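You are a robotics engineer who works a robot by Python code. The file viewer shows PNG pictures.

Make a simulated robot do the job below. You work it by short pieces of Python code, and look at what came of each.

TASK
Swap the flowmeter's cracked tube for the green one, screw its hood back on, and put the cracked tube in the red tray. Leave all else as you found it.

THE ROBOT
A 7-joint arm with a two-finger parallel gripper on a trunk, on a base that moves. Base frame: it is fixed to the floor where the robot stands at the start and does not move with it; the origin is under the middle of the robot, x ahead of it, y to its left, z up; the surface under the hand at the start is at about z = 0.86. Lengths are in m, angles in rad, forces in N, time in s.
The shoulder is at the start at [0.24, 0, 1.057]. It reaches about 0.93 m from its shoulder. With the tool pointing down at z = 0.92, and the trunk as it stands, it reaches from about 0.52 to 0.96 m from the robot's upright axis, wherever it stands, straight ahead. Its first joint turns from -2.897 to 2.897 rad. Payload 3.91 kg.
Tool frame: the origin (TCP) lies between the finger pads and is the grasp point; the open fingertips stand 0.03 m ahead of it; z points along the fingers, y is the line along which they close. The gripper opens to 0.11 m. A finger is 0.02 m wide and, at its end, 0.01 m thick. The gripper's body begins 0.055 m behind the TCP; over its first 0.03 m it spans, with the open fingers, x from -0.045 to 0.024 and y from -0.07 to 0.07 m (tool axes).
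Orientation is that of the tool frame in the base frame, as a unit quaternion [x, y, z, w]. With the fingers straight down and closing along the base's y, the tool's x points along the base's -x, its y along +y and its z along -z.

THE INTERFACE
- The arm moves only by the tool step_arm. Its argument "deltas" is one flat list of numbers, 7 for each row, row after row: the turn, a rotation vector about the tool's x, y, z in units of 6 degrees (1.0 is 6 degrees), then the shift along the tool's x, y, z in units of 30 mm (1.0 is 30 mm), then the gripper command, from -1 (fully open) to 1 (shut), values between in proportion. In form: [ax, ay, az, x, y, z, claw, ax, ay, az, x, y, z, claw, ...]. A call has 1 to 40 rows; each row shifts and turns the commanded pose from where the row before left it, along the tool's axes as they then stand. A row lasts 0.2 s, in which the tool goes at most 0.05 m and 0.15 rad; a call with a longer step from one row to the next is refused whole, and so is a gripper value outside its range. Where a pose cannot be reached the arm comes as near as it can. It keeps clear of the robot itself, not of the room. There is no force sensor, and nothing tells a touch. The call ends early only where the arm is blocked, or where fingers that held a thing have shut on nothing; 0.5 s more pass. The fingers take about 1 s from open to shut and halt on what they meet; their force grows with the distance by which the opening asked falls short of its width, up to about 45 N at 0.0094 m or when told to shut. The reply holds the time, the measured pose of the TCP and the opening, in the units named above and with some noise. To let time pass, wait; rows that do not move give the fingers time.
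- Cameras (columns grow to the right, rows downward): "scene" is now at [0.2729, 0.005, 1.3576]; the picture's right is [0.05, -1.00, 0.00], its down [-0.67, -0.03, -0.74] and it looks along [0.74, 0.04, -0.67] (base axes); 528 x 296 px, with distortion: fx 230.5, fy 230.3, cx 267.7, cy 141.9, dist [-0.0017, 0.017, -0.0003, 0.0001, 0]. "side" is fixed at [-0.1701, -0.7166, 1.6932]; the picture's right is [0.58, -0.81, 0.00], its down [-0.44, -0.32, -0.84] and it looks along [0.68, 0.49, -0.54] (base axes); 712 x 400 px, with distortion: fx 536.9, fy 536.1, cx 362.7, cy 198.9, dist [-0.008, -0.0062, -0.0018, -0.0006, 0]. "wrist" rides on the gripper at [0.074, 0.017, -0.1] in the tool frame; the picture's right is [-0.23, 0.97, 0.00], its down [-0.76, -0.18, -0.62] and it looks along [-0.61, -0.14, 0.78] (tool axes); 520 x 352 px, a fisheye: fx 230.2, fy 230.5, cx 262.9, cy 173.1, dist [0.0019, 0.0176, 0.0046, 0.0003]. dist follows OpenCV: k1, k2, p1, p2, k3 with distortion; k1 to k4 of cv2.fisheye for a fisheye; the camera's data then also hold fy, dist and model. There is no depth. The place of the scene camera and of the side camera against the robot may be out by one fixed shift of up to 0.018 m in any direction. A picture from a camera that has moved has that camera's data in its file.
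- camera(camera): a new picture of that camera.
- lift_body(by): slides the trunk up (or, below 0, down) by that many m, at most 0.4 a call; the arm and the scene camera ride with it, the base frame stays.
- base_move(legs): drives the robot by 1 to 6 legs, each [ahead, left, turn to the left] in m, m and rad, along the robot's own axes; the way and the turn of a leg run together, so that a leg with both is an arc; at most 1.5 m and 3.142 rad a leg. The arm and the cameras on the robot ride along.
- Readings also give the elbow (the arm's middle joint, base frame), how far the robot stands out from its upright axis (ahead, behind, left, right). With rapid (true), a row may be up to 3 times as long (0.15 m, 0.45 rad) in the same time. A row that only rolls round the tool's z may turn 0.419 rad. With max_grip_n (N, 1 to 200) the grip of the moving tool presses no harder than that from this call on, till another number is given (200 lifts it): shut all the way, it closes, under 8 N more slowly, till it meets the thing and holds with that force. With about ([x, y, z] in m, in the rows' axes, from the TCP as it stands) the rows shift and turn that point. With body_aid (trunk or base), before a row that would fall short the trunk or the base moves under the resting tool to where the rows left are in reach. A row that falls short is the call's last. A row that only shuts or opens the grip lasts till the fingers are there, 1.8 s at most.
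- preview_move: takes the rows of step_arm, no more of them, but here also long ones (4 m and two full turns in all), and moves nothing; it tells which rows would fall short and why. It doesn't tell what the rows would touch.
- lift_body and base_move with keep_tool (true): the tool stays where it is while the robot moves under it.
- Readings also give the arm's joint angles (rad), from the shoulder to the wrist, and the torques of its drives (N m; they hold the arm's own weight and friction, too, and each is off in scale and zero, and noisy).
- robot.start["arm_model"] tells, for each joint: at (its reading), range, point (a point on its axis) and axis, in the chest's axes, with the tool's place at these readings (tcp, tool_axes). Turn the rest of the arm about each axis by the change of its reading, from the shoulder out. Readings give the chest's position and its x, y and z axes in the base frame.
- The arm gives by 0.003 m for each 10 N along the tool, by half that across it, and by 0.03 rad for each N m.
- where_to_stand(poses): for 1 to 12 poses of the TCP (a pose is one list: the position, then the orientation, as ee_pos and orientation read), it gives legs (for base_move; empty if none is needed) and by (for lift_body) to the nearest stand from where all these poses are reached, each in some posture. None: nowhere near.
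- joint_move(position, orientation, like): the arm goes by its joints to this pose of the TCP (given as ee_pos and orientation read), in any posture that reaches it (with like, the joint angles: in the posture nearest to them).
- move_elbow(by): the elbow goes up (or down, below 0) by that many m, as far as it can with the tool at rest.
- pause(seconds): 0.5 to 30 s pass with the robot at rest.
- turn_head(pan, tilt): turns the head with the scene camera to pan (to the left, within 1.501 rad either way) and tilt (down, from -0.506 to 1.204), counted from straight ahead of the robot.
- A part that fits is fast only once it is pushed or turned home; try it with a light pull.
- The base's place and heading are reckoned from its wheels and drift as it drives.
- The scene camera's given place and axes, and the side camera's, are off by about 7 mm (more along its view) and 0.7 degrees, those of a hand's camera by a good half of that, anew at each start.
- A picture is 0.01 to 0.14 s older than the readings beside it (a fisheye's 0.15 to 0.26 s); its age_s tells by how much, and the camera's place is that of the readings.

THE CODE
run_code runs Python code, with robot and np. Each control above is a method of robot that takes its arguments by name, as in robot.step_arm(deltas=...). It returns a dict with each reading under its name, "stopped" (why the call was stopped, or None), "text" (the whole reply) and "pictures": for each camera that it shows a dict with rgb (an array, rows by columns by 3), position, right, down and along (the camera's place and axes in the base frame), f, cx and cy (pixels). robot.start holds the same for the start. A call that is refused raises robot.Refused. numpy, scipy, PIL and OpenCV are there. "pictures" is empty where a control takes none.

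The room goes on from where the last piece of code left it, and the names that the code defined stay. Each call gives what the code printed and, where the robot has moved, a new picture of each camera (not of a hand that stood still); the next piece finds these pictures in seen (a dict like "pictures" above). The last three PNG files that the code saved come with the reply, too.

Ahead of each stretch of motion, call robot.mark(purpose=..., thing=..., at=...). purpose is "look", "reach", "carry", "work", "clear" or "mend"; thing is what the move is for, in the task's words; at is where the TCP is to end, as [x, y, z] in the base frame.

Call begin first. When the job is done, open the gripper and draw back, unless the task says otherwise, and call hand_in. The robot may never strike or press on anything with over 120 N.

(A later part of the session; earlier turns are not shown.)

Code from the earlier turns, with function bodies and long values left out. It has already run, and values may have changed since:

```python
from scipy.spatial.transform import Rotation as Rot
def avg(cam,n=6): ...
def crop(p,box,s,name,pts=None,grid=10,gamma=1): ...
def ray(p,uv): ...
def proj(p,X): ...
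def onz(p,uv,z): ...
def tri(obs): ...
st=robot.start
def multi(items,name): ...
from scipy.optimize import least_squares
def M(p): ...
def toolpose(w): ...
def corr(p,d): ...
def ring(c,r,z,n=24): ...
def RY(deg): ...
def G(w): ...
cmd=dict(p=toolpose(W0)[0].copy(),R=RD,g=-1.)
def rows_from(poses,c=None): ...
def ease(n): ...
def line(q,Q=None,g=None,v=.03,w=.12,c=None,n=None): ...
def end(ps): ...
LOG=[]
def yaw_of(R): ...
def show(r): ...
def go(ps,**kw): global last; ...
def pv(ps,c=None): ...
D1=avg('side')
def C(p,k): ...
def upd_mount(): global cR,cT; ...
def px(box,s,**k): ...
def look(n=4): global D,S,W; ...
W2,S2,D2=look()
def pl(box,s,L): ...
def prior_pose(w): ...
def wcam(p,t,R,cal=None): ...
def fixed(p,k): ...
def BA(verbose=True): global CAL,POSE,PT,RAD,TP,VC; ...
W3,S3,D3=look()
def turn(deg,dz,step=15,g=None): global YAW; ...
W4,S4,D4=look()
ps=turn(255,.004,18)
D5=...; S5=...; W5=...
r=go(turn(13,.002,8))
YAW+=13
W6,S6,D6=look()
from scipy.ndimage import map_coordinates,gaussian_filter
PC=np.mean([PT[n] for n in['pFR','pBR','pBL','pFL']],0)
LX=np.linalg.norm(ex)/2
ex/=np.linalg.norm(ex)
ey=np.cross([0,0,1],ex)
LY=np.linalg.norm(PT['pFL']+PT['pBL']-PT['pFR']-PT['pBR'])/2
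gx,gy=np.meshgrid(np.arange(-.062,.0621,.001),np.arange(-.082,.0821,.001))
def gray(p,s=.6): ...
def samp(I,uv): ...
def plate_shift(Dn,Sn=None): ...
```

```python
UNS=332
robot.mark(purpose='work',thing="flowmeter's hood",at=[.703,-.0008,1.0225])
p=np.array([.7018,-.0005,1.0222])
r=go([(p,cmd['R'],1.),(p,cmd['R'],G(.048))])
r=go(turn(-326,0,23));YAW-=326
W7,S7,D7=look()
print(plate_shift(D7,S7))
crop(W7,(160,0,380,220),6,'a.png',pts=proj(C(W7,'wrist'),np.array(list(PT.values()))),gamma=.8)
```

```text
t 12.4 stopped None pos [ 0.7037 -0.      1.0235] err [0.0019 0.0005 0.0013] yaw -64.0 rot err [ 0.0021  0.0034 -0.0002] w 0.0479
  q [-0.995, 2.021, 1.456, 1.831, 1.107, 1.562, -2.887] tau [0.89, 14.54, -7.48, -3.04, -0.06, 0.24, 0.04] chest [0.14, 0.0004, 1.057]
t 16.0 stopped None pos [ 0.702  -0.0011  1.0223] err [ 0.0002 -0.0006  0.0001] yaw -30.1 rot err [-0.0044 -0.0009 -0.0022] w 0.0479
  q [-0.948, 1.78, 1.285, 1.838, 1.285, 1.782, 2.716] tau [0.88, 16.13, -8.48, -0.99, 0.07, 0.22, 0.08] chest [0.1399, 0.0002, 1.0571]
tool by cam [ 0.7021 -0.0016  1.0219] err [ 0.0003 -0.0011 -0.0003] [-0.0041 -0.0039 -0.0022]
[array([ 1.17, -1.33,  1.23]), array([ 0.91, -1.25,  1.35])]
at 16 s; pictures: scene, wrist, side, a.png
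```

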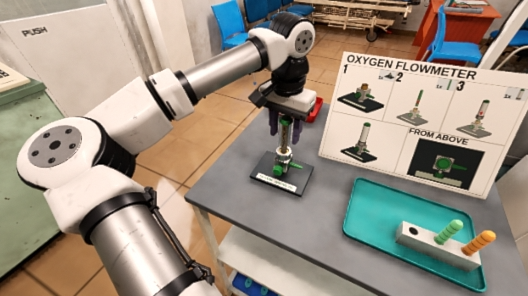

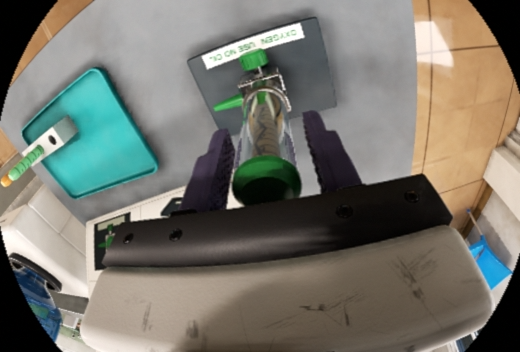

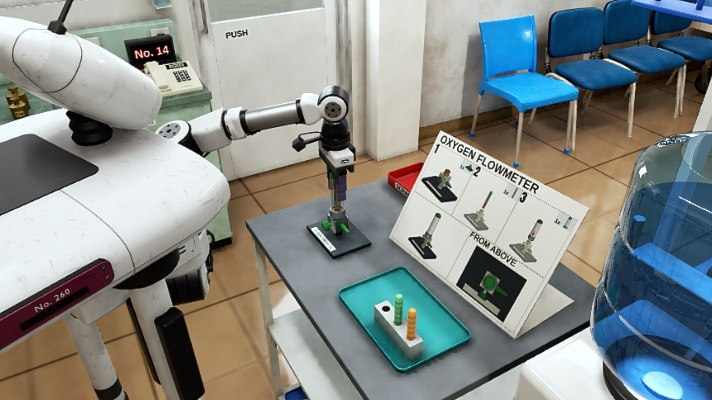

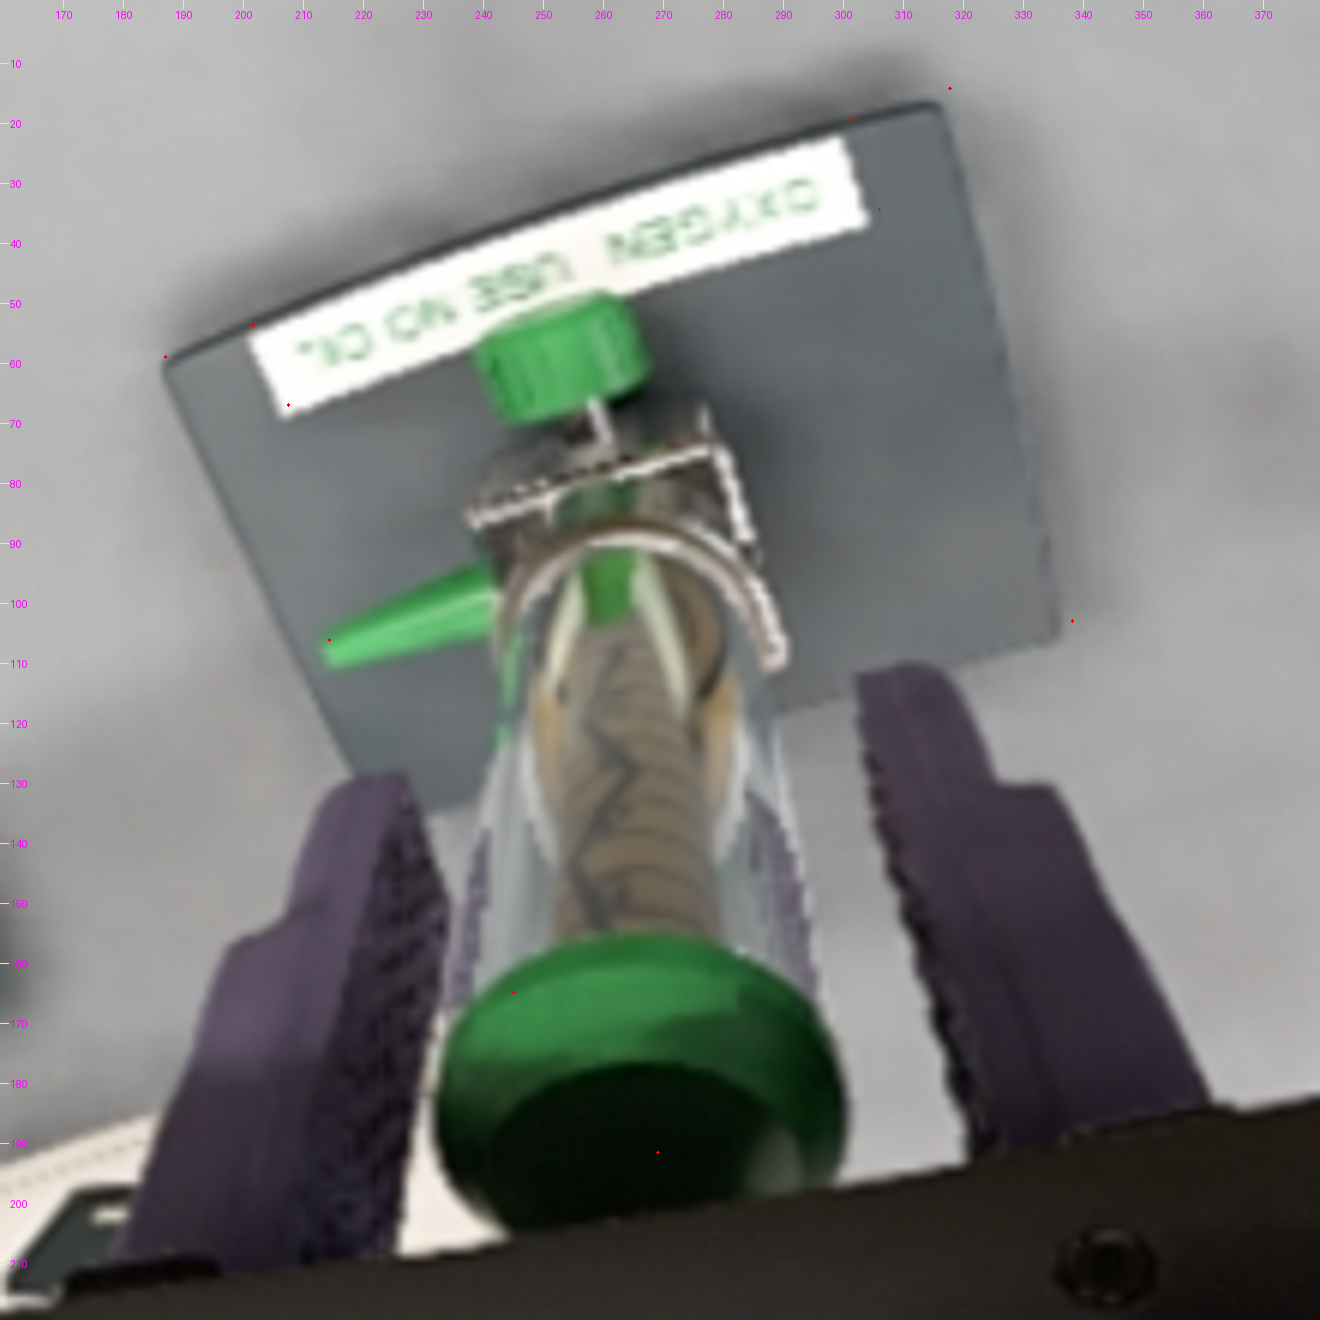

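```python
A=np.array([.7023,-.0014])
p=np.r_[A,1.0222]
r=go([(p,cmd['R'],cmd['g']),(p,cmd['R'],1.)])
W8,S8,D8=look()
ps=turn(322,.0022,18);e=end(ps)
ps+=[(e['p']+[0,0,.0022],e['R'],1.)]
r=go(ps);YAW+=322;UNS+=322
W9,S9,D9=look()
print(plate_shift(D9,S9))
multi([(D3,(315,190,360,260),10),(D8,(315,190,360,260),10),(D9,(315,190,360,260),10)],'b.png')
```

```text
t 17.1 stopped None pos [ 0.7028 -0.003   1.0232] err [ 0.0005 -0.0016  0.001 ] yaw -30.1 rot err [-0.0005 -0.0019 -0.0022] w 0.0322
  q [-0.944, 1.782, 1.285, 1.838, 1.286, 1.782, 2.716] tau [0.23, 15.48, -8.21, -1.67, 0.05, 0.34, 0.05] chest [0.1399, 0.0002, 1.0571]
tool by cam [ 0.7028 -0.0018  1.023 ] err [ 0.0005 -0.0004  0.0008] [ 0.0018 -0.0028 -0.0029]
t 21.5 stopped None pos [ 0.7022 -0.0029  1.0253] err [-0.0001 -0.0015 -0.0013] yaw -67.8 rot err [-0.0044  0.0006  0.0031] w 0.0321
  q [-0.988, 1.967, 1.412, 1.834, 1.145, 1.607, -2.847] tau [-2.09, 16.18, -8.16, -4.67, 0.96, 0.82, -0.01] chest [0.14, -0.0002, 1.057]
tool by cam [ 0.7026 -0.0039  1.0256] err [ 0.0003 -0.0025 -0.001 ] [-0.0045 -0.0014  0.0037]
[array([ 1.84, -1.87,  1.95]), array([ 1.6 , -1.45,  2.04])]
at 22 s; pictures: scene, wrist, side, b.png
```

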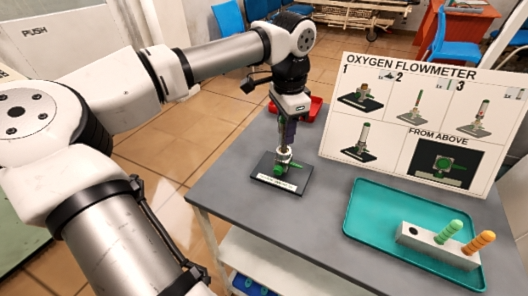

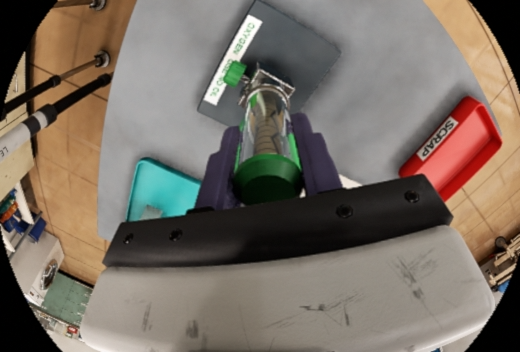

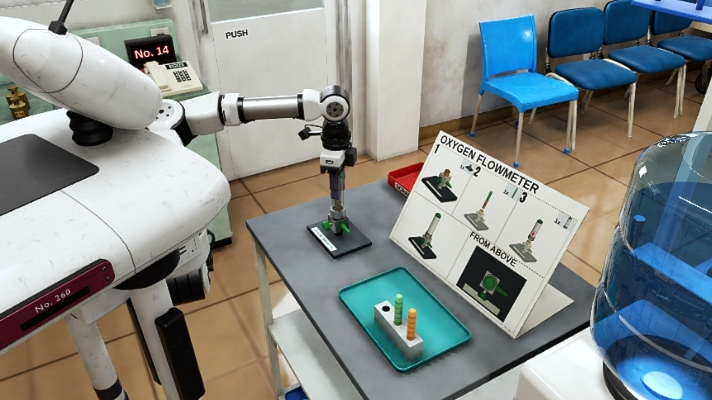

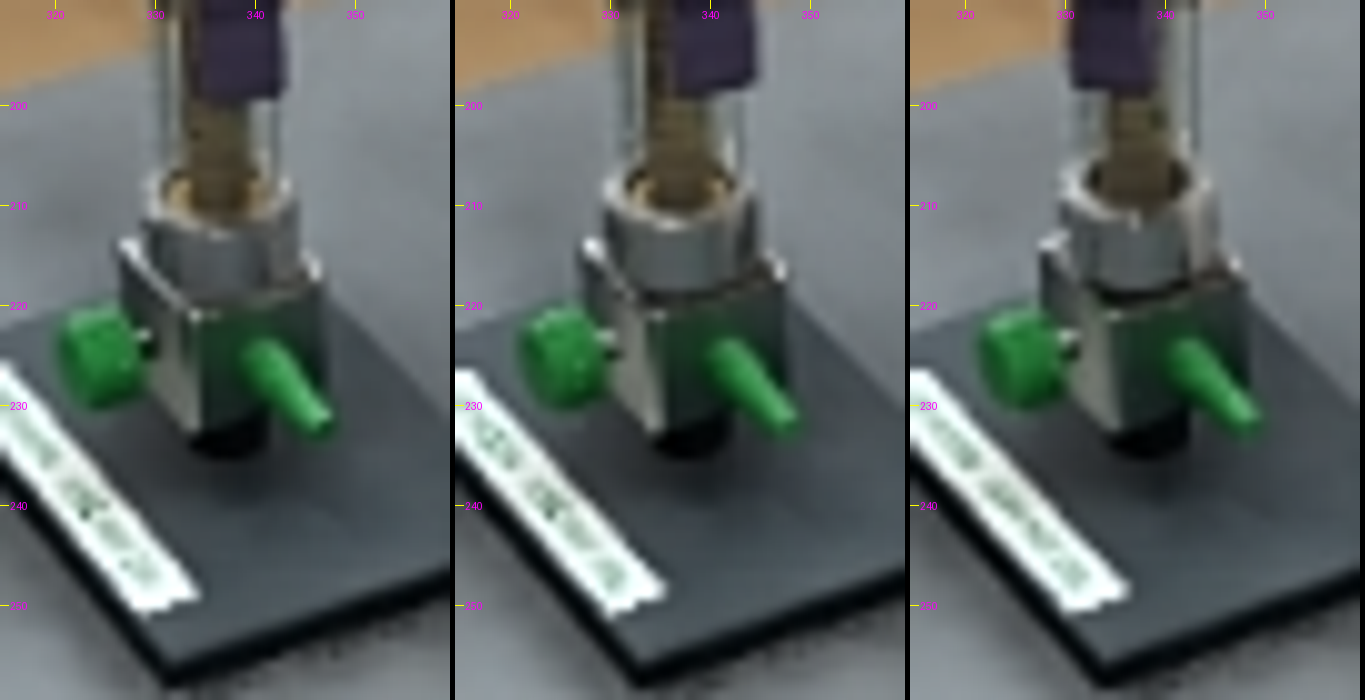

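```python
EB=np.array([ex,ey,[0,0,1]]).T
PL={n:EB.T@(PT[n]-PC) for n in['pFR','pBR','pBL','pFL','lFL','lFR','lBL','lBR']}
print(PL)
hx,hy=LX/2,LY/2
l0=(PL['lFL'][0]+PL['lFR'][0])/2;l1=(PL['lBL'][0]+PL['lBR'][0])/2;ly=np.mean([abs(PL[n][1]) for n in PL if n[0]=='l'])
SEG=[((l0,-ly),(l0,ly)),((l1,-ly),(l1,ly)),((l0,ly),(l1,ly)),((l0,-ly),(l1,-ly)),((hx,-hy),(hx,hy)),((-hx,hy),(hx,hy)),((-hx,-hy),(hx,-hy))]
def edge_find(I,uv,nrm,rng):
    ts=np.arange(-rng,rng+.01,.1);out=[];st_=[]
    for u,n in zip(uv,nrm):
        v=map_coordinates(I,[u[1]+ts*n[1],u[0]+ts*n[0]],order=3,mode='nearest',prefilter=False);g=np.abs(np.gradient(v))*10;i=g.argmax()
        out.append(u+ts[i]*n);st_.append(g[i] if 0<i<len(ts)-1 else 0)
    return np.array(out),np.array(st_)
def plate_in_tool(W,shift=(1,-1,1.3),name=None,upright=None):
    t,R=toolpose(W);cam=wcam(W,np.zeros(3),np.eye(3))
    Rp=R.T@Rot.from_euler('z',shift[2],degrees=True).as_matrix()@EB;tp=R.T@(PC+[shift[0]/1e3,shift[1]/1e3,0]-t)
    P_=[];Dv=[]
    for a,b in SEG:
        a=np.r_[a,0];b=np.r_[b,0];n=int(np.linalg.norm(b-a)/.002)
        for s in np.linspace(0,1,n+1)[1:-1]:P_.append(a+(b-a)*s);Dv.append((b-a)/np.linalg.norm(b-a))
    P_=np.array(P_);Dv=np.array(Dv);I=gray(W,.5);x=np.zeros(6)
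    T=lambda x,Q:tp+x[:3]+Q@(Rot.from_rotvec(x[3:]).as_matrix()@Rp).T
    for rng in(5,3,1.5,1.2):
        uv=proj(cam,T(x,P_));d=proj(cam,T(x,P_+Dv*1e-4))-uv;d/=np.linalg.norm(d,axis=1)[:,None];nr=np.c_[-d[:,1],d[:,0]]
        e,s=edge_find(I,uv,nr,rng)
        col=W['rgb'][np.clip(e[:,1].round().astype(int),0,351),np.clip(e[:,0].round().astype(int),0,519)].astype(int)
        ok=(s>8)&(uv[:,1]>2)&(np.ptp(col,axis=1)<18)&~((uv[:,1]>85)&(abs(uv[:,0]-265)<25+np.clip(uv[:,1]-105,0,25)))
        x=least_squares(lambda x:np.r_[((proj(cam,T(x,P_[ok]))-e[ok])*nr[ok]).sum(1),x[3:5]/.02],x,loss='cauchy',f_scale=.4,x_scale=.01).x
    if name:crop(W,(160,0,380,180),6,name,pts=proj(cam,T(x,P_[ok])))
    Rf=Rot.from_rotvec(x[3:]).as_matrix()@Rp
    return tp+x[:3],Rf,ok.sum()
for n,w,sh in[('W2',W2,(0,0,0)),('W3',W3,(0,0,0)),('W4',W4,(0,0,0)),('W5',W5,(1,-.6,.9)),('W6',W6,(2,-2,1.5)),('W7',W7,(1,-1.3,1.3)),('W8',W8,(1,-1.3,1.3)),('W9',W9,(1.7,-1.7,2))]:
    tp,Rf,k=plate_in_tool(w,sh,'a.png');print(n,'plate in tool',tp,'tcp in plate',-Rf.T@tp,'axis',Rf[:,2],k)
```

```text
{'pFR': array([-0.0533, -0.0739, -0.0004]), 'pBR': array([ 0.0534, -0.0738,  0.0001]), 'pBL': array([0.0532, 0.0738, 0.0002]), 'pFL': array([-0.0533,  0.0739,  0.0001]), 'lFL': array([-0.0522,  0.0557,  0.0007]), 'lFR': array([-0.0521, -0.0557,  0.0003]), 'lBL': array([-0.0353,  0.0559,  0.0007]), 'lBR': array([-0.0354, -0.0558,  0.0004])}
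W2 plate in tool [ 0.0001 -0.0011  0.1498] tcp in plate [0.0015 0.0016 0.1497] axis [ 0.0077 -0.0052 -1.    ] 201
W3 plate in tool [ 0.     -0.0004  0.1484] tcp in plate [ 0.0025 -0.0001  0.1484] axis [ 0.0167  0.     -0.9999] 203
W4 plate in tool [ 0.0003 -0.0008  0.1487] tcp in plate [ 0.0013 -0.0001  0.1487] axis [ 0.0028  0.0128 -0.9999] 213
W5 plate in tool [0.0007 0.0001 0.1484] tcp in plate [ 0.0018 -0.0001  0.1484] axis [ 0.0028 -0.0102 -0.9999] 154
W6 plate in tool [ 0.0004 -0.0001  0.149 ] tcp in plate [ 0.0035 -0.0006  0.1489] axis [ 0.0171 -0.013  -0.9998] 147
W7 plate in tool [ 0.     -0.0011  0.1502] tcp in plate [0.0009 0.0021 0.1502] axis [ 0.0043 -0.0072 -1.    ] 196
W8 plate in tool [ 0.001  -0.0003  0.15  ] tcp in plate [0.0023 0.0011 0.15  ] axis [ 0.0076 -0.0075 -0.9999] 206
W9 plate in tool [0.0016 0.0003 0.1503] tcp in plate [ 0.0024 -0.0006  0.1503] axis [ 0.0033 -0.0108 -0.9999] 158
at 22 s; pictures: a.png
```

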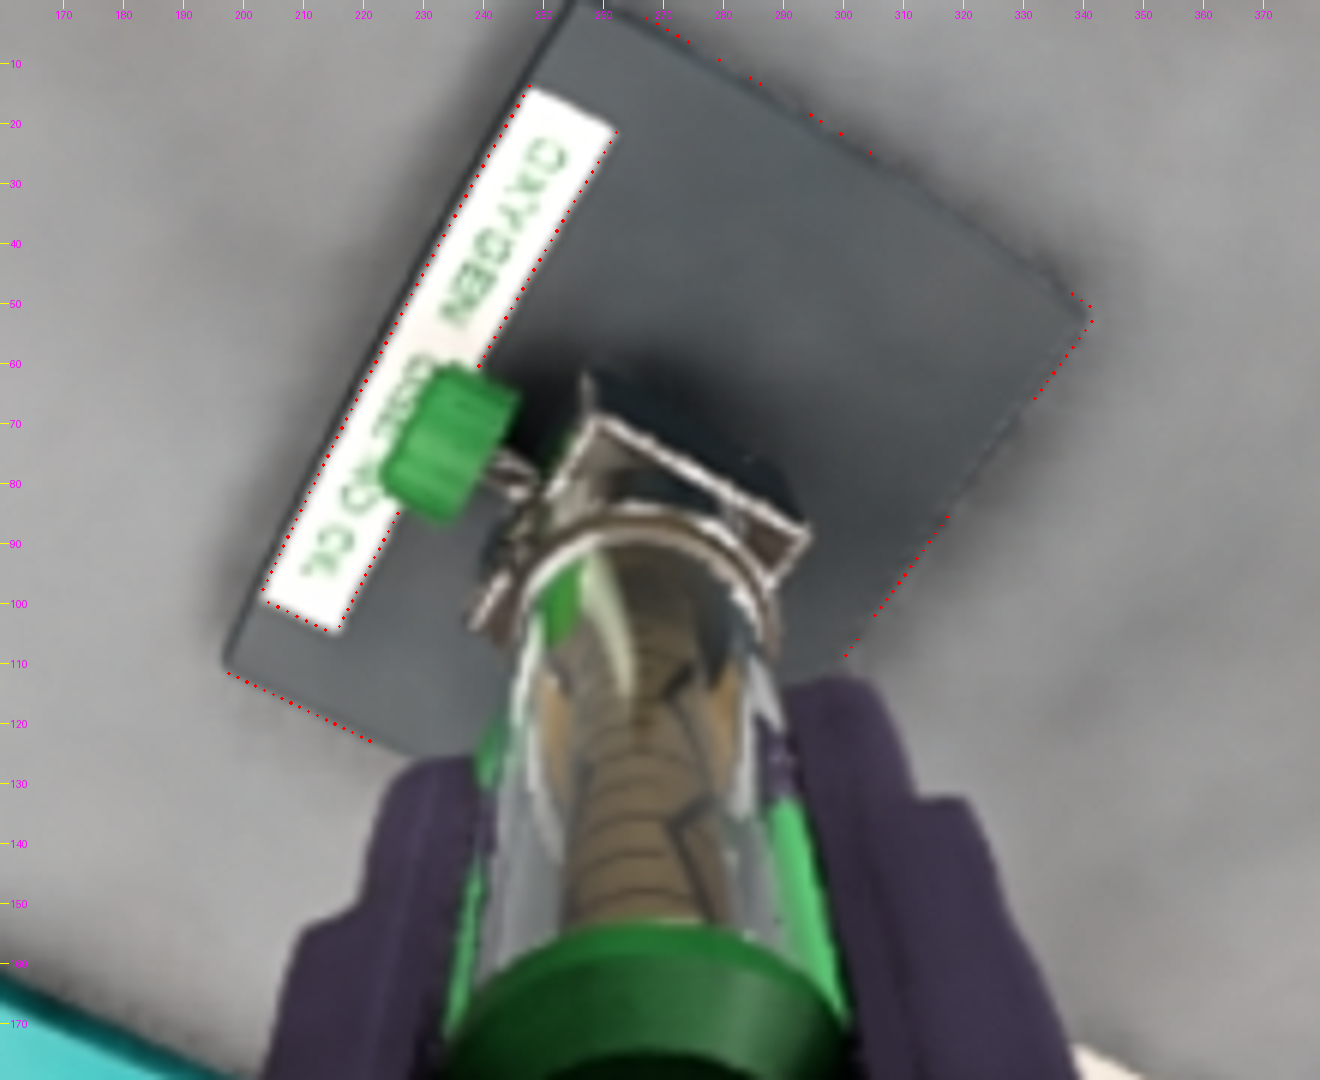

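```python
A=np.array([.7026,-.0018])
robot.mark(purpose='work',thing="flowmeter's hood",at=[*A,1.027])
p=np.r_[A,1.024]
r=go([(p,cmd['R'],1.),(p,cmd['R'],G(.048))])
ps=turn(-322,0,23);ps+=[(p,ps[-1][1],G(.048)),(p,ps[-1][1],1.)]
r=go(ps);YAW-=322
W10,S10,D10=look()
print(plate_shift(D10,S10),plate_in_tool(W10,(1.5,-2,2))[0])
ps=turn(322,.0022,18);e=end(ps)
ps+=[(e['p']+[0,0,.0022],e['R'],1.)]
r=go(ps);YAW+=322;UNS+=322
W11,S11,D11=look()
sh=plate_shift(D11,S11);print(sh,plate_in_tool(W11,sh[0])[0])
multi([(D3,(315,190,360,260),10),(D10,(315,190,360,260),10),(D11,(315,190,360,260),10)],'b.png')
```

```text
t 22.4 stopped None pos [ 0.7023 -0.0007  1.0237] err [-0.0003  0.0011 -0.0003] yaw -68.1 rot err [-0.0028 -0.0005 -0.0014] w 0.0483
  q [-0.988, 1.963, 1.414, 1.831, 1.148, 1.611, -2.836] tau [0.51, 14.15, -8.24, -2.35, 0.01, 0.15, 0.09] chest [0.1399, 0.0002, 1.0572]
t 27.2 stopped None pos [ 0.7029 -0.0017  1.0247] err [0.0003 0.0001 0.0007] yaw -30.0 rot err [-0.0019  0.0005 -0.0003] w 0.0321
  q [-0.949, 1.806, 1.299, 1.831, 1.265, 1.763, 2.721] tau [-0.71, 15.66, -7.78, -2.02, 0.27, 0.64, 0.01] chest [0.1399, -0.0, 1.0569]
tool by cam [ 0.7027 -0.004   1.0248] err [ 0.0001 -0.0022  0.0008] [-0.0006  0.0001 -0.0029]
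[array([ 1.77, -1.96,  1.88]), array([ 1.7 , -1.59,  2.05])] [ 0.0009 -0.0002  0.152 ]
t 31.6 stopped None pos [ 0.7022 -0.0032  1.027 ] err [-0.0004 -0.0014 -0.0014] yaw -68.1 rot err [-0.0033  0.0022 -0.0025] w 0.0321
  q [-0.991, 1.997, 1.431, 1.833, 1.122, 1.585, -2.829] tau [-2.66, 16.08, -8.47, -4.65, 0.87, 0.59, 0.0] chest [0.142, -0.0007, 1.057]
tool by cam [ 0.7025 -0.0038  1.026 ] err [-0.0001 -0.002  -0.0024] [-0.0025 -0.0007 -0.0019]
[array([ 1.77, -1.96,  1.91]), array([ 0.98, -1.44,  1.96])] [ 0.0001 -0.0009  0.1538]
at 32 s; pictures: scene, wrist, side, b.png
```

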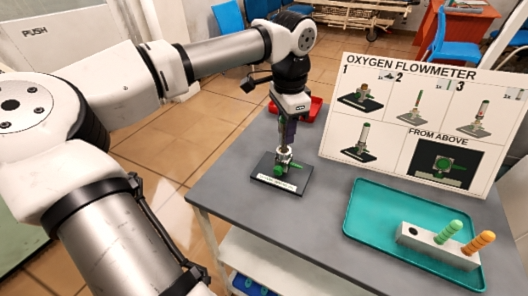

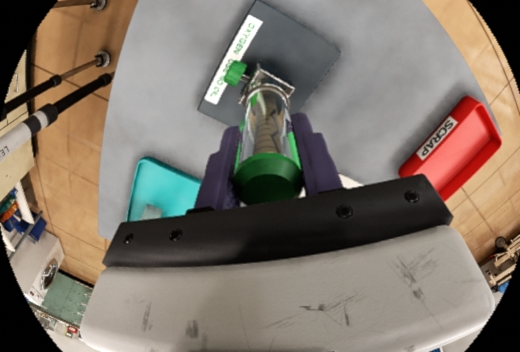

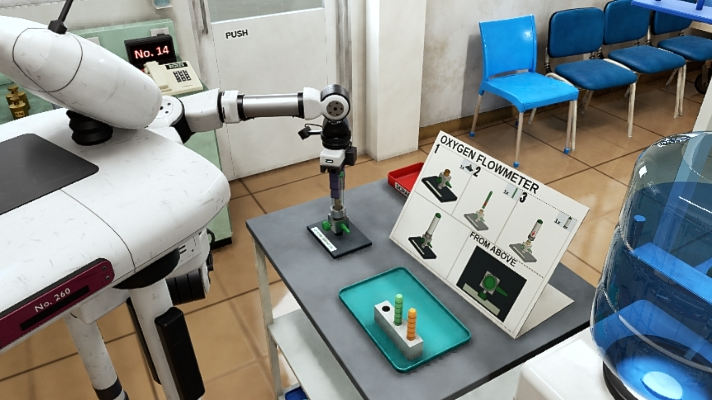

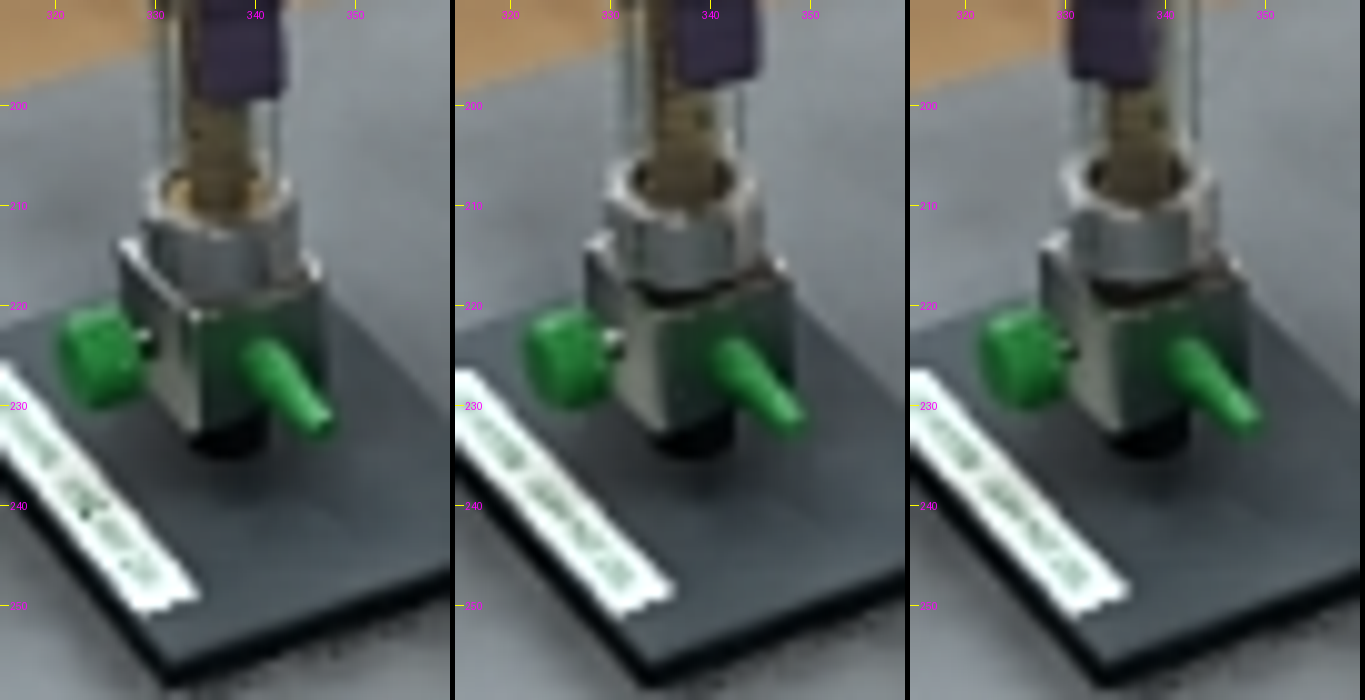

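```python
def rel_plate(Wa,Wb,sh):
    tp,Rf,k=plate_in_tool(Wa,sh);cam=wcam(Wa,np.zeros(3),np.eye(3))
    m=((gx<-.033)&(abs(gy)>.02))|(gy>.05)
    L=np.c_[gx[m],gy[m],0*gx[m]]@Rf.T;uv=proj(cam,tp+L);ok=(uv[:,1]>5)&(uv[:,1]<112);L=L[ok]
    a=samp(gray(Wa,.8),proj(cam,tp+L));I=gray(Wb,.8)
    f=lambda x:np.r_[samp(I,proj(cam,tp+x[:3]/1e3+Rot.from_rotvec(x[3:6]/100).apply(L)))*x[6]+x[7]-a,x[3:5]*30]
    return least_squares(f,[.1,.1,.1,.01,.01,.01,1,.1],loss='soft_l1',f_scale=5).x
print(rel_plate(W9,W11,(1.8,-1.9,2)))
print(rel_plate(W8,W10,(1,-1.3,1.3)))
multi([(W9,(185,0,355,215),4),(W11,(185,0,355,215),4)],'c.png')
```

```text
[-0.131   0.2954  1.6454 -0.1136  0.0179 -0.0121  1.0302  0.2443]
[-0.0834  0.2525  1.498  -0.3573 -1.1742 -0.7005  1.0097  3.8134]
at 32 s; pictures: c.png
```

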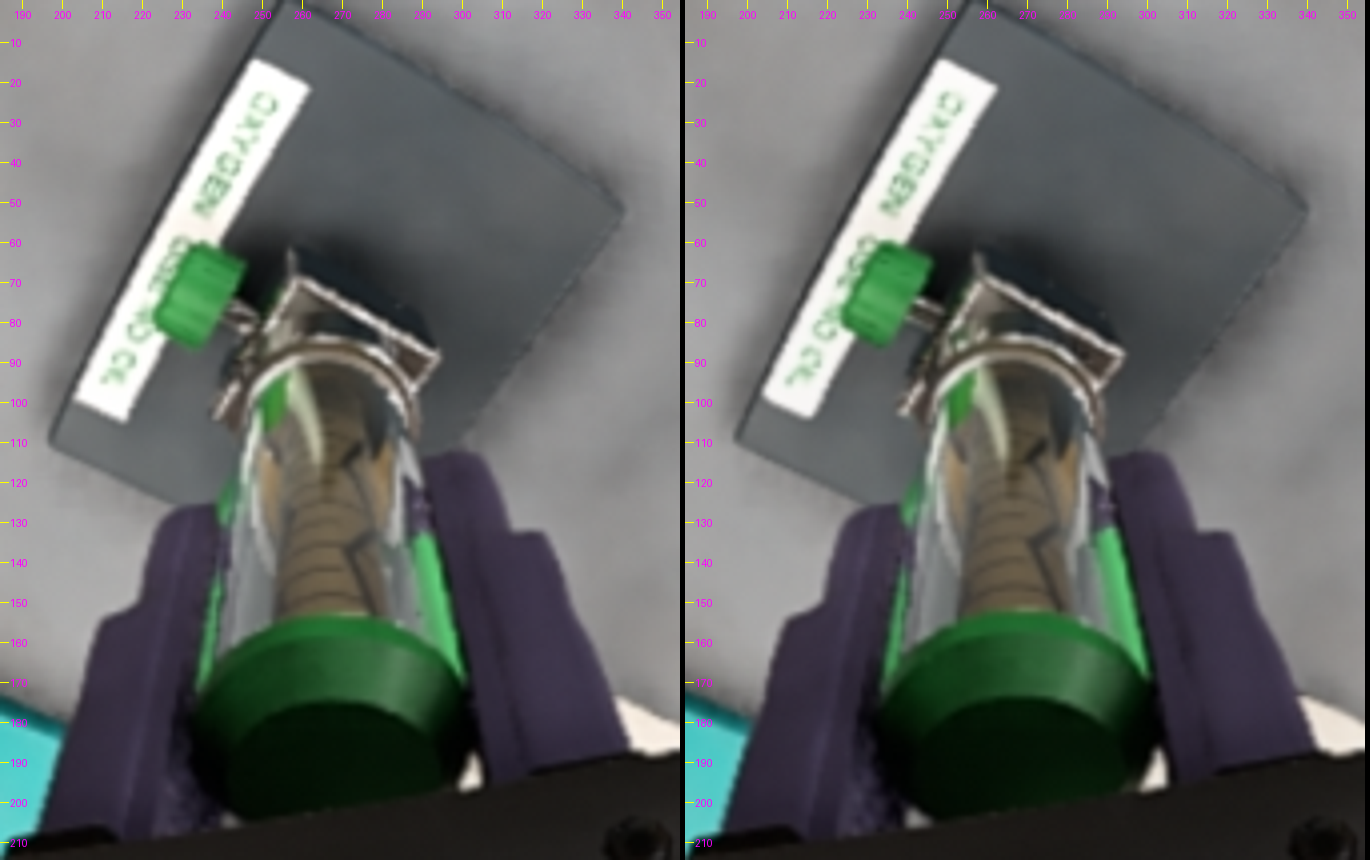

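```python
AM=st['arm_model']
def fk(q):
    R=np.eye(3);t=np.zeros(3);ax=[];pt=[]
    for i in range(7):
        a=R@np.array(AM['axis'][i]);p=R@np.array(AM['point'][i])+t;ax.append(a);pt.append(p)
        Q=Rot.from_rotvec(a*(q[i]-AM['at'][i])).as_matrix();R=Q@R;t=Q@(t-p)+p
    tcp=R@np.array(AM['tcp'])+t
    J=np.array([np.r_[np.cross(a,tcp-p),a] for a,p in zip(ax,pt)]).T
    return tcp,R@np.array(AM['tool_axes']).T,J,np.array(pt)
def force(r,r0):
    J=fk(r['joint angles'])[2];dt=np.array(r['joint torques'])-np.array(r0['joint torques'])
    w=1/np.array([.8,.8,.8,.8,.2,.2,.05])
    Aa=np.r_[J.T*w[:,None],np.diag([0,0,0,3,3,1])]
    return -np.linalg.lstsq(Aa,np.r_[dt*w,np.zeros(6)],rcond=None)[0]
for i,r in enumerate(LOG):print(i,r['time'],r['ee_pos'],(fk(r['joint angles'])[0]+[.14,0,1.057]).round(4))
for i,j in[(4,6),(5,6),(9,10),(9,6),(12,10),(12,6)]:print(i,j,force(LOG[i],LOG[j]).round(2))
```

```text
0 2.1 [0.6972, -0.0005, 1.0956] [ 0.697  -0.0008  1.0953]
1 3.5 [0.7018, 0.0002, 1.0207] [0.7018 0.0002 1.0216]
2 4.9 [0.7025, -0.0017, 1.0211] [ 0.701  -0.0013  1.0214]
3 7.2 [0.7013, -0.0003, 1.0219] [ 0.7016 -0.0006  1.0217]
4 10.9 [0.7016, -0.0016, 1.0215] [ 0.7011 -0.0007  1.0229]
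5 11.7 [0.7018, -0.0007, 1.0226] [ 0.7018 -0.0012  1.0242]
6 12.4 [0.7037, -0.0, 1.0235] [ 0.7035 -0.0004  1.0237]
7 16.0 [0.702, -0.0011, 1.0223] [ 0.7023 -0.0009  1.0222]
8 17.1 [0.7028, -0.003, 1.0232] [ 0.7025 -0.0026  1.0227]
9 21.5 [0.7022, -0.0029, 1.0253] [ 0.7028 -0.0027  1.0252]
10 22.4 [0.7023, -0.0007, 1.0237] [ 0.7035 -0.0009  1.0239]
11 27.2 [0.7029, -0.0017, 1.0247] [ 0.7032 -0.0023  1.0247]
12 31.6 [0.7022, -0.0032, 1.027] [ 0.7024 -0.003   1.0261]
4 6 [-3.07 -4.75 -7.87  0.11  0.17 -0.  ]
5 6 [ -2.04  -3.28 -10.82   0.11   0.17  -0.05]
9 10 [-1.77 -5.51 -4.5  -0.03 -0.04 -0.1 ]
9 6 [-1.36 -5.57 -4.63  0.02  0.11 -0.05]
12 10 [-1.8  -5.56 -4.92  0.15  0.01 -0.09]
12 6 [-1.4  -5.6  -5.02  0.19  0.15 -0.04]
at 32 s; pictures: none, as the robot has not moved
```

```python
A=np.array([.7028,-.0026])
robot.mark(purpose='work',thing="flowmeter's hood",at=[*A,1.029])
p=np.r_[A,1.0256]
r=go([(p,cmd['R'],1.),(p,cmd['R'],G(.048))])
ps=turn(-322,0,23);ps+=[(p,ps[-1][1],G(.048)),(p,ps[-1][1],1.)]
r=go(ps);YAW-=322
W12,S12,D12=look();r12=r
print(plate_shift(D12,S12),rel_plate(W10,W12,(1.8,-1.9,2)))
r=go(turn(140,.0032,18));YAW+=140;UNS+=140
W13,S13,D13=look()
print(force(r,r12),fk(r['joint angles'])[0]-fk(r12['joint angles'])[0])
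print(plate_shift(D13,S13))
multi([(D11,(315,170,360,240),10),(D12,(315,170,360,240),10),(D13,(315,170,360,240),10)],'b.png')
```

```text
t 32.5 stopped None pos [ 0.7051 -0.0015  1.0245] err [ 0.0023  0.0011 -0.0011] yaw -68.1 rot err [-0.0033  0.0022 -0.0014] w 0.0484
  q [-0.99, 1.997, 1.435, 1.829, 1.122, 1.585, -2.827] tau [0.15, 13.97, -7.7, -2.68, 0.12, 0.09, 0.08] chest [0.1419, -0.0004, 1.0571]
t 37.2 stopped None pos [ 0.7038 -0.0034  1.025 ] err [ 0.001  -0.0008 -0.0006] yaw -30.4 rot err [-0.0024 -0.0014 -0.0066] w 0.032
  q [-0.939, 1.775, 1.274, 1.831, 1.29, 1.796, 2.717] tau [0.11, 15.72, -8.07, -1.26, 0.22, 0.19, -0.03] chest [0.1419, -0.0005, 1.0565]
tool by cam [ 0.7032 -0.0028  1.025 ] err [ 0.0004 -0.0002 -0.0006] [-0.0016 -0.0017 -0.0074]
[array([ 1.8 , -1.96,  1.87]), array([ 1.5 , -1.66,  2.  ])] [ 0.1682  0.0147  0.6114 -0.1137 -0.1075 -0.7115  0.9925 -1.3813]
t 39.6 stopped None pos [ 0.7039 -0.0018  1.0283] err [ 0.0011  0.0008 -0.0005] yaw 110.0 rot err [0.0113 0.0092 0.0008] w 0.032
  q [-0.976, 1.963, 1.405, 1.82, 1.15, 1.639, 0.33] tau [1.84, 15.01, -9.03, -2.6, 0.14, -1.27, -0.03] chest [0.1399, -0.0001, 1.0573]
tool by cam [ 0.7023 -0.0018  1.0292] err [-0.0005  0.0008  0.0004] [0.0117 0.0104 0.0011]
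[-5.135   4.2454  0.0495  0.2559 -0.1455 -0.0065] [-0.0001  0.0007  0.0032]
[array([ 1.78, -1.93,  1.91]), array([ 1.76, -2.09,  2.04])]
at 40 s; pictures: scene, wrist, side, b.png
```

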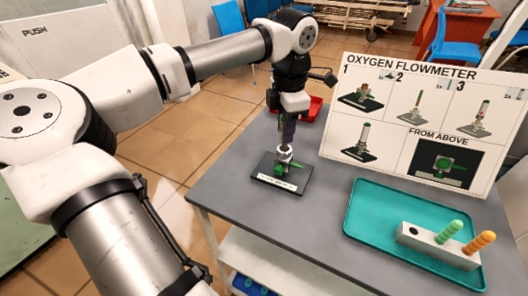

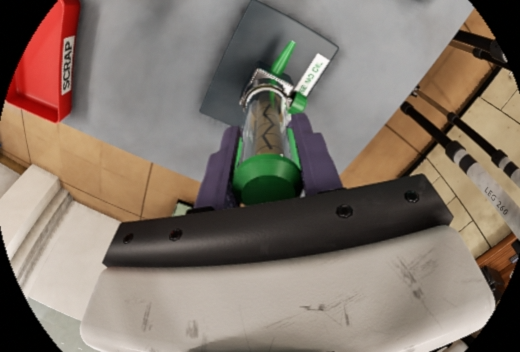

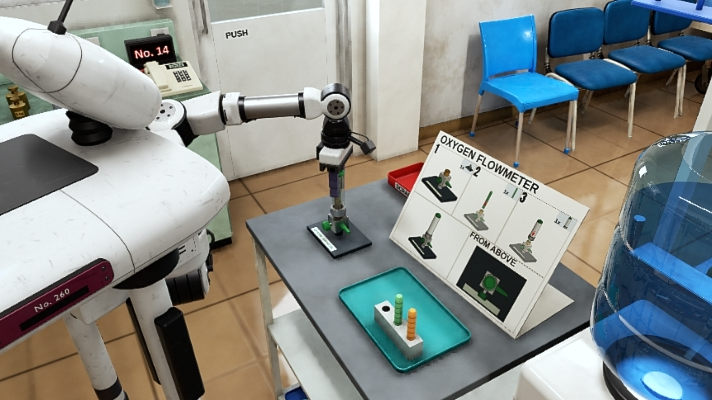

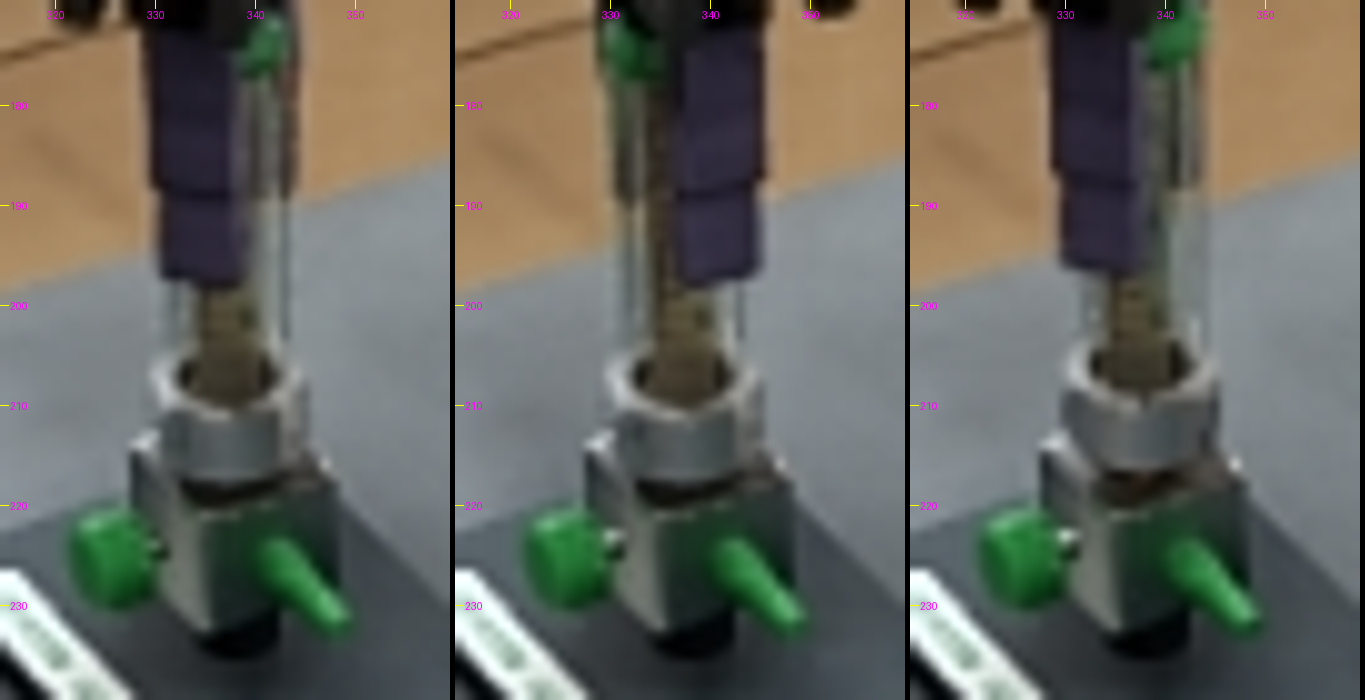

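```python
HP=np.array([.600,-.190])
robot.mark(purpose='carry',thing="flowmeter's hood",at=[*HP,.957])
r=go(line([*A,1.05],v=.008))
W14,S14,D14=look()
print(plate_shift(D14,S14))
multi([(D14,(310,160,365,245),10),(S14,(255,100,315,185),10)],'b.png')
for uv in [(343,232),(357,177),(470,214),(485,290)]:print(onz(VC['S0'],uv,.872))
print(tri([(VC['S0'],(394.7,242.3)),(VC['D0'],(373.7,319)),(VC['W0'],(151.3,73.2)),(VC['W1'],(88.7,75))]))
```

```text
t 40.8 stopped None pos [ 0.7039 -0.0031  1.0508] err [ 0.0011 -0.0005  0.0008] yaw 110.0 rot err [ 0.0016 -0.0011 -0.0009] w 0.032
  q [-0.979, 1.983, 1.368, 1.794, 1.124, 1.662, 0.346] tau [0.63, 14.6, -7.81, -2.64, 0.0, 0.19, 0.1] chest [0.1401, -0.0005, 1.0573]
tool by cam [ 0.7041 -0.0028  1.0518] err [ 0.0013 -0.0002  0.0018] [-0.0004 -0.0005 -0.0028]
[array([ 1.8 , -1.94,  1.9 ]), array([ 1.69, -1.65,  2.03])]
[ 0.5286 -0.1326  0.872 ]
[ 0.6852 -0.2019  0.872 ]
[ 0.586  -0.4338  0.872 ]
[ 0.4322 -0.3639  0.872 ]
(array([ 0.5172, -0.2441,  0.8599]), [array([ 0.3, -0.4]), array([ 0.5, -0.2]), array([-0.1, -0.7]), array([ 0.4, -0.6])])
at 41 s; pictures: scene, wrist, side, b.png
```

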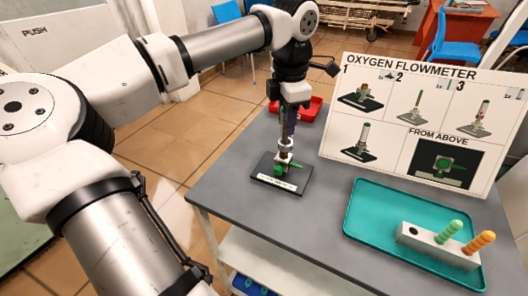

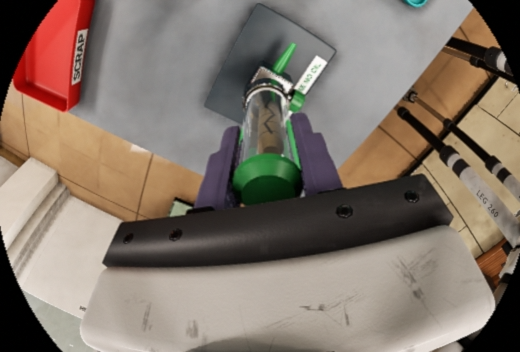

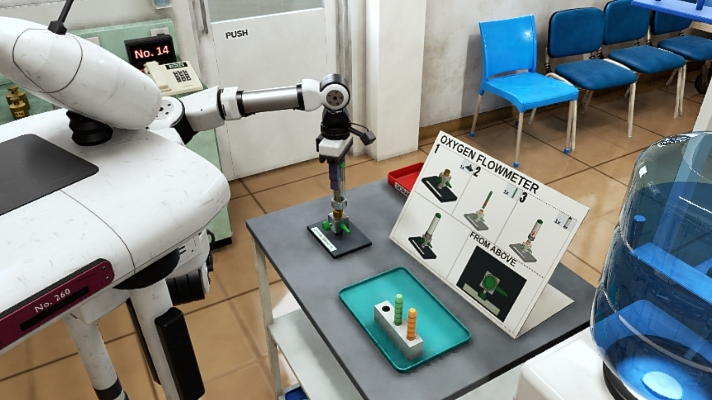

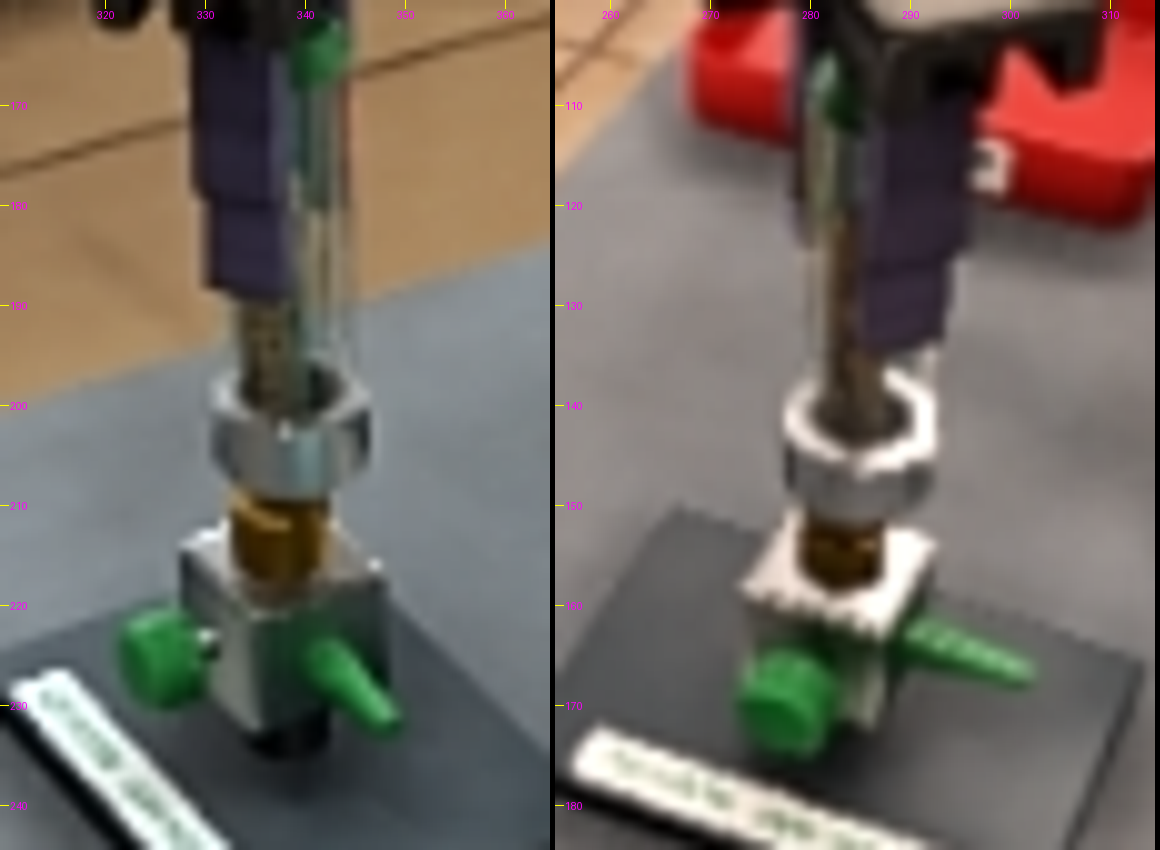

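```python
def path(wps,yaw=None,g=None,v=.03,rad=.03,rs=(0,1),gs=(0,1),vend=.008,vstart=.01,acc=.012,R1=None,wmax=.135):
    P_=[cmd['p']]+[np.array(w,float) for w in wps];pts=[P_[0]]
    rad=rad if isinstance(rad,(list,tuple)) else [rad]*len(P_)
    for i in range(1,len(P_)-1):
        a,b,c=P_[i-1:i+2];la,lc=np.linalg.norm(a-b),np.linalg.norm(c-b);ra=min(rad[i-1],la*(.5 if i>1 else .95));rc=min(rad[i-1],lc*(.5 if i<len(P_)-2 else .95))
        u=b+(a-b)/la*ra;w=b+(c-b)/lc*rc
        pts+=[(1-t)**2*u+2*t*(1-t)*b+t*t*w for t in np.linspace(0,1,20)]
    pts=np.array(pts+[P_[-1]]);s=np.r_[0,np.cumsum(np.linalg.norm(np.diff(pts,axis=0),axis=1))];L=s[-1]
    ss=np.linspace(0,L,2000)
    sm=lambda x,a:(lambda t:.5*t+.5*t*t*(3-2*t))(np.clip((x/L-a[0])/(a[1]-a[0]),0,1))
    dy=0 if yaw is None else yaw-YAW
    rv=np.array([0,0,np.radians(dy)]) if R1 is None else (R1*cmd['R'].inv()).as_rotvec()
    vv=np.minimum(v,np.minimum(np.sqrt(vstart**2*.3+2*acc*ss*.5),np.sqrt(vend**2*.3+2*acc*(L-ss)*.35)))
    dt=np.maximum(np.diff(ss)/vv[1:],np.diff(sm(ss,rs))*np.linalg.norm(rv)/wmax);t=np.r_[0,np.cumsum(dt)];n=int(np.ceil(t[-1]))
    sk=np.interp(np.linspace(0,t[-1],n+1)[1:],t,ss);g=cmd['g'] if g is None else g
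    return [(np.array([np.interp(x,s,pts[:,j]) for j in range(3)]),Rot.from_rotvec(rv*sm(x,rs))*cmd['R'],cmd['g']+(g-cmd['g'])*sm(x,gs)) for x in sk]
def pgo(ps,yaw=None,**kw):
    global YAW
    r=pv(ps)
    if 'every row is in reach' not in r['text']: raise Exception('not in reach')
    r=go(ps,**kw)
    if yaw is not None:YAW=yaw
    return r
HP=np.array([.600,-.205])
ps=path([[.702,-.001,1.175],[*HP,1.15],[*HP,.972]],yaw=65.5,rad=[.028,.08],rs=(.25,.8),v=.035)
print(len(ps))
r=pgo(ps,65.5)
W15,S15,D15=look()
multi([(D15,(345,215,415,320),9),(S15,(340,140,440,240),9)],'b.png')
crop(W15,(0,0,520,352),3,'a.png',grid=20,pts=proj(C(W15,'wrist'),np.array(list(PT.values()))))
```

```text
20
every row is in reach
t 45.1 stopped None pos [ 0.6005 -0.2059  0.9696] err [ 0.0005 -0.0009 -0.0024] yaw 65.1 rot err [ 0.      0.     -0.0071] w 0.032
  q [-0.56, 1.861, 1.415, 2.061, 1.243, 1.567, 0.483] tau [0.23, 13.57, -8.02, -2.08, 0.01, 0.08, 0.08] chest [0.1411, -0.0005, 1.058]
tool by cam [ 0.5991 -0.2055  0.9704] err [-0.0009 -0.0005 -0.0016] [ 0.0006  0.0018 -0.0095]
at 45 s; pictures: scene, wrist, side, b.png, a.png
```

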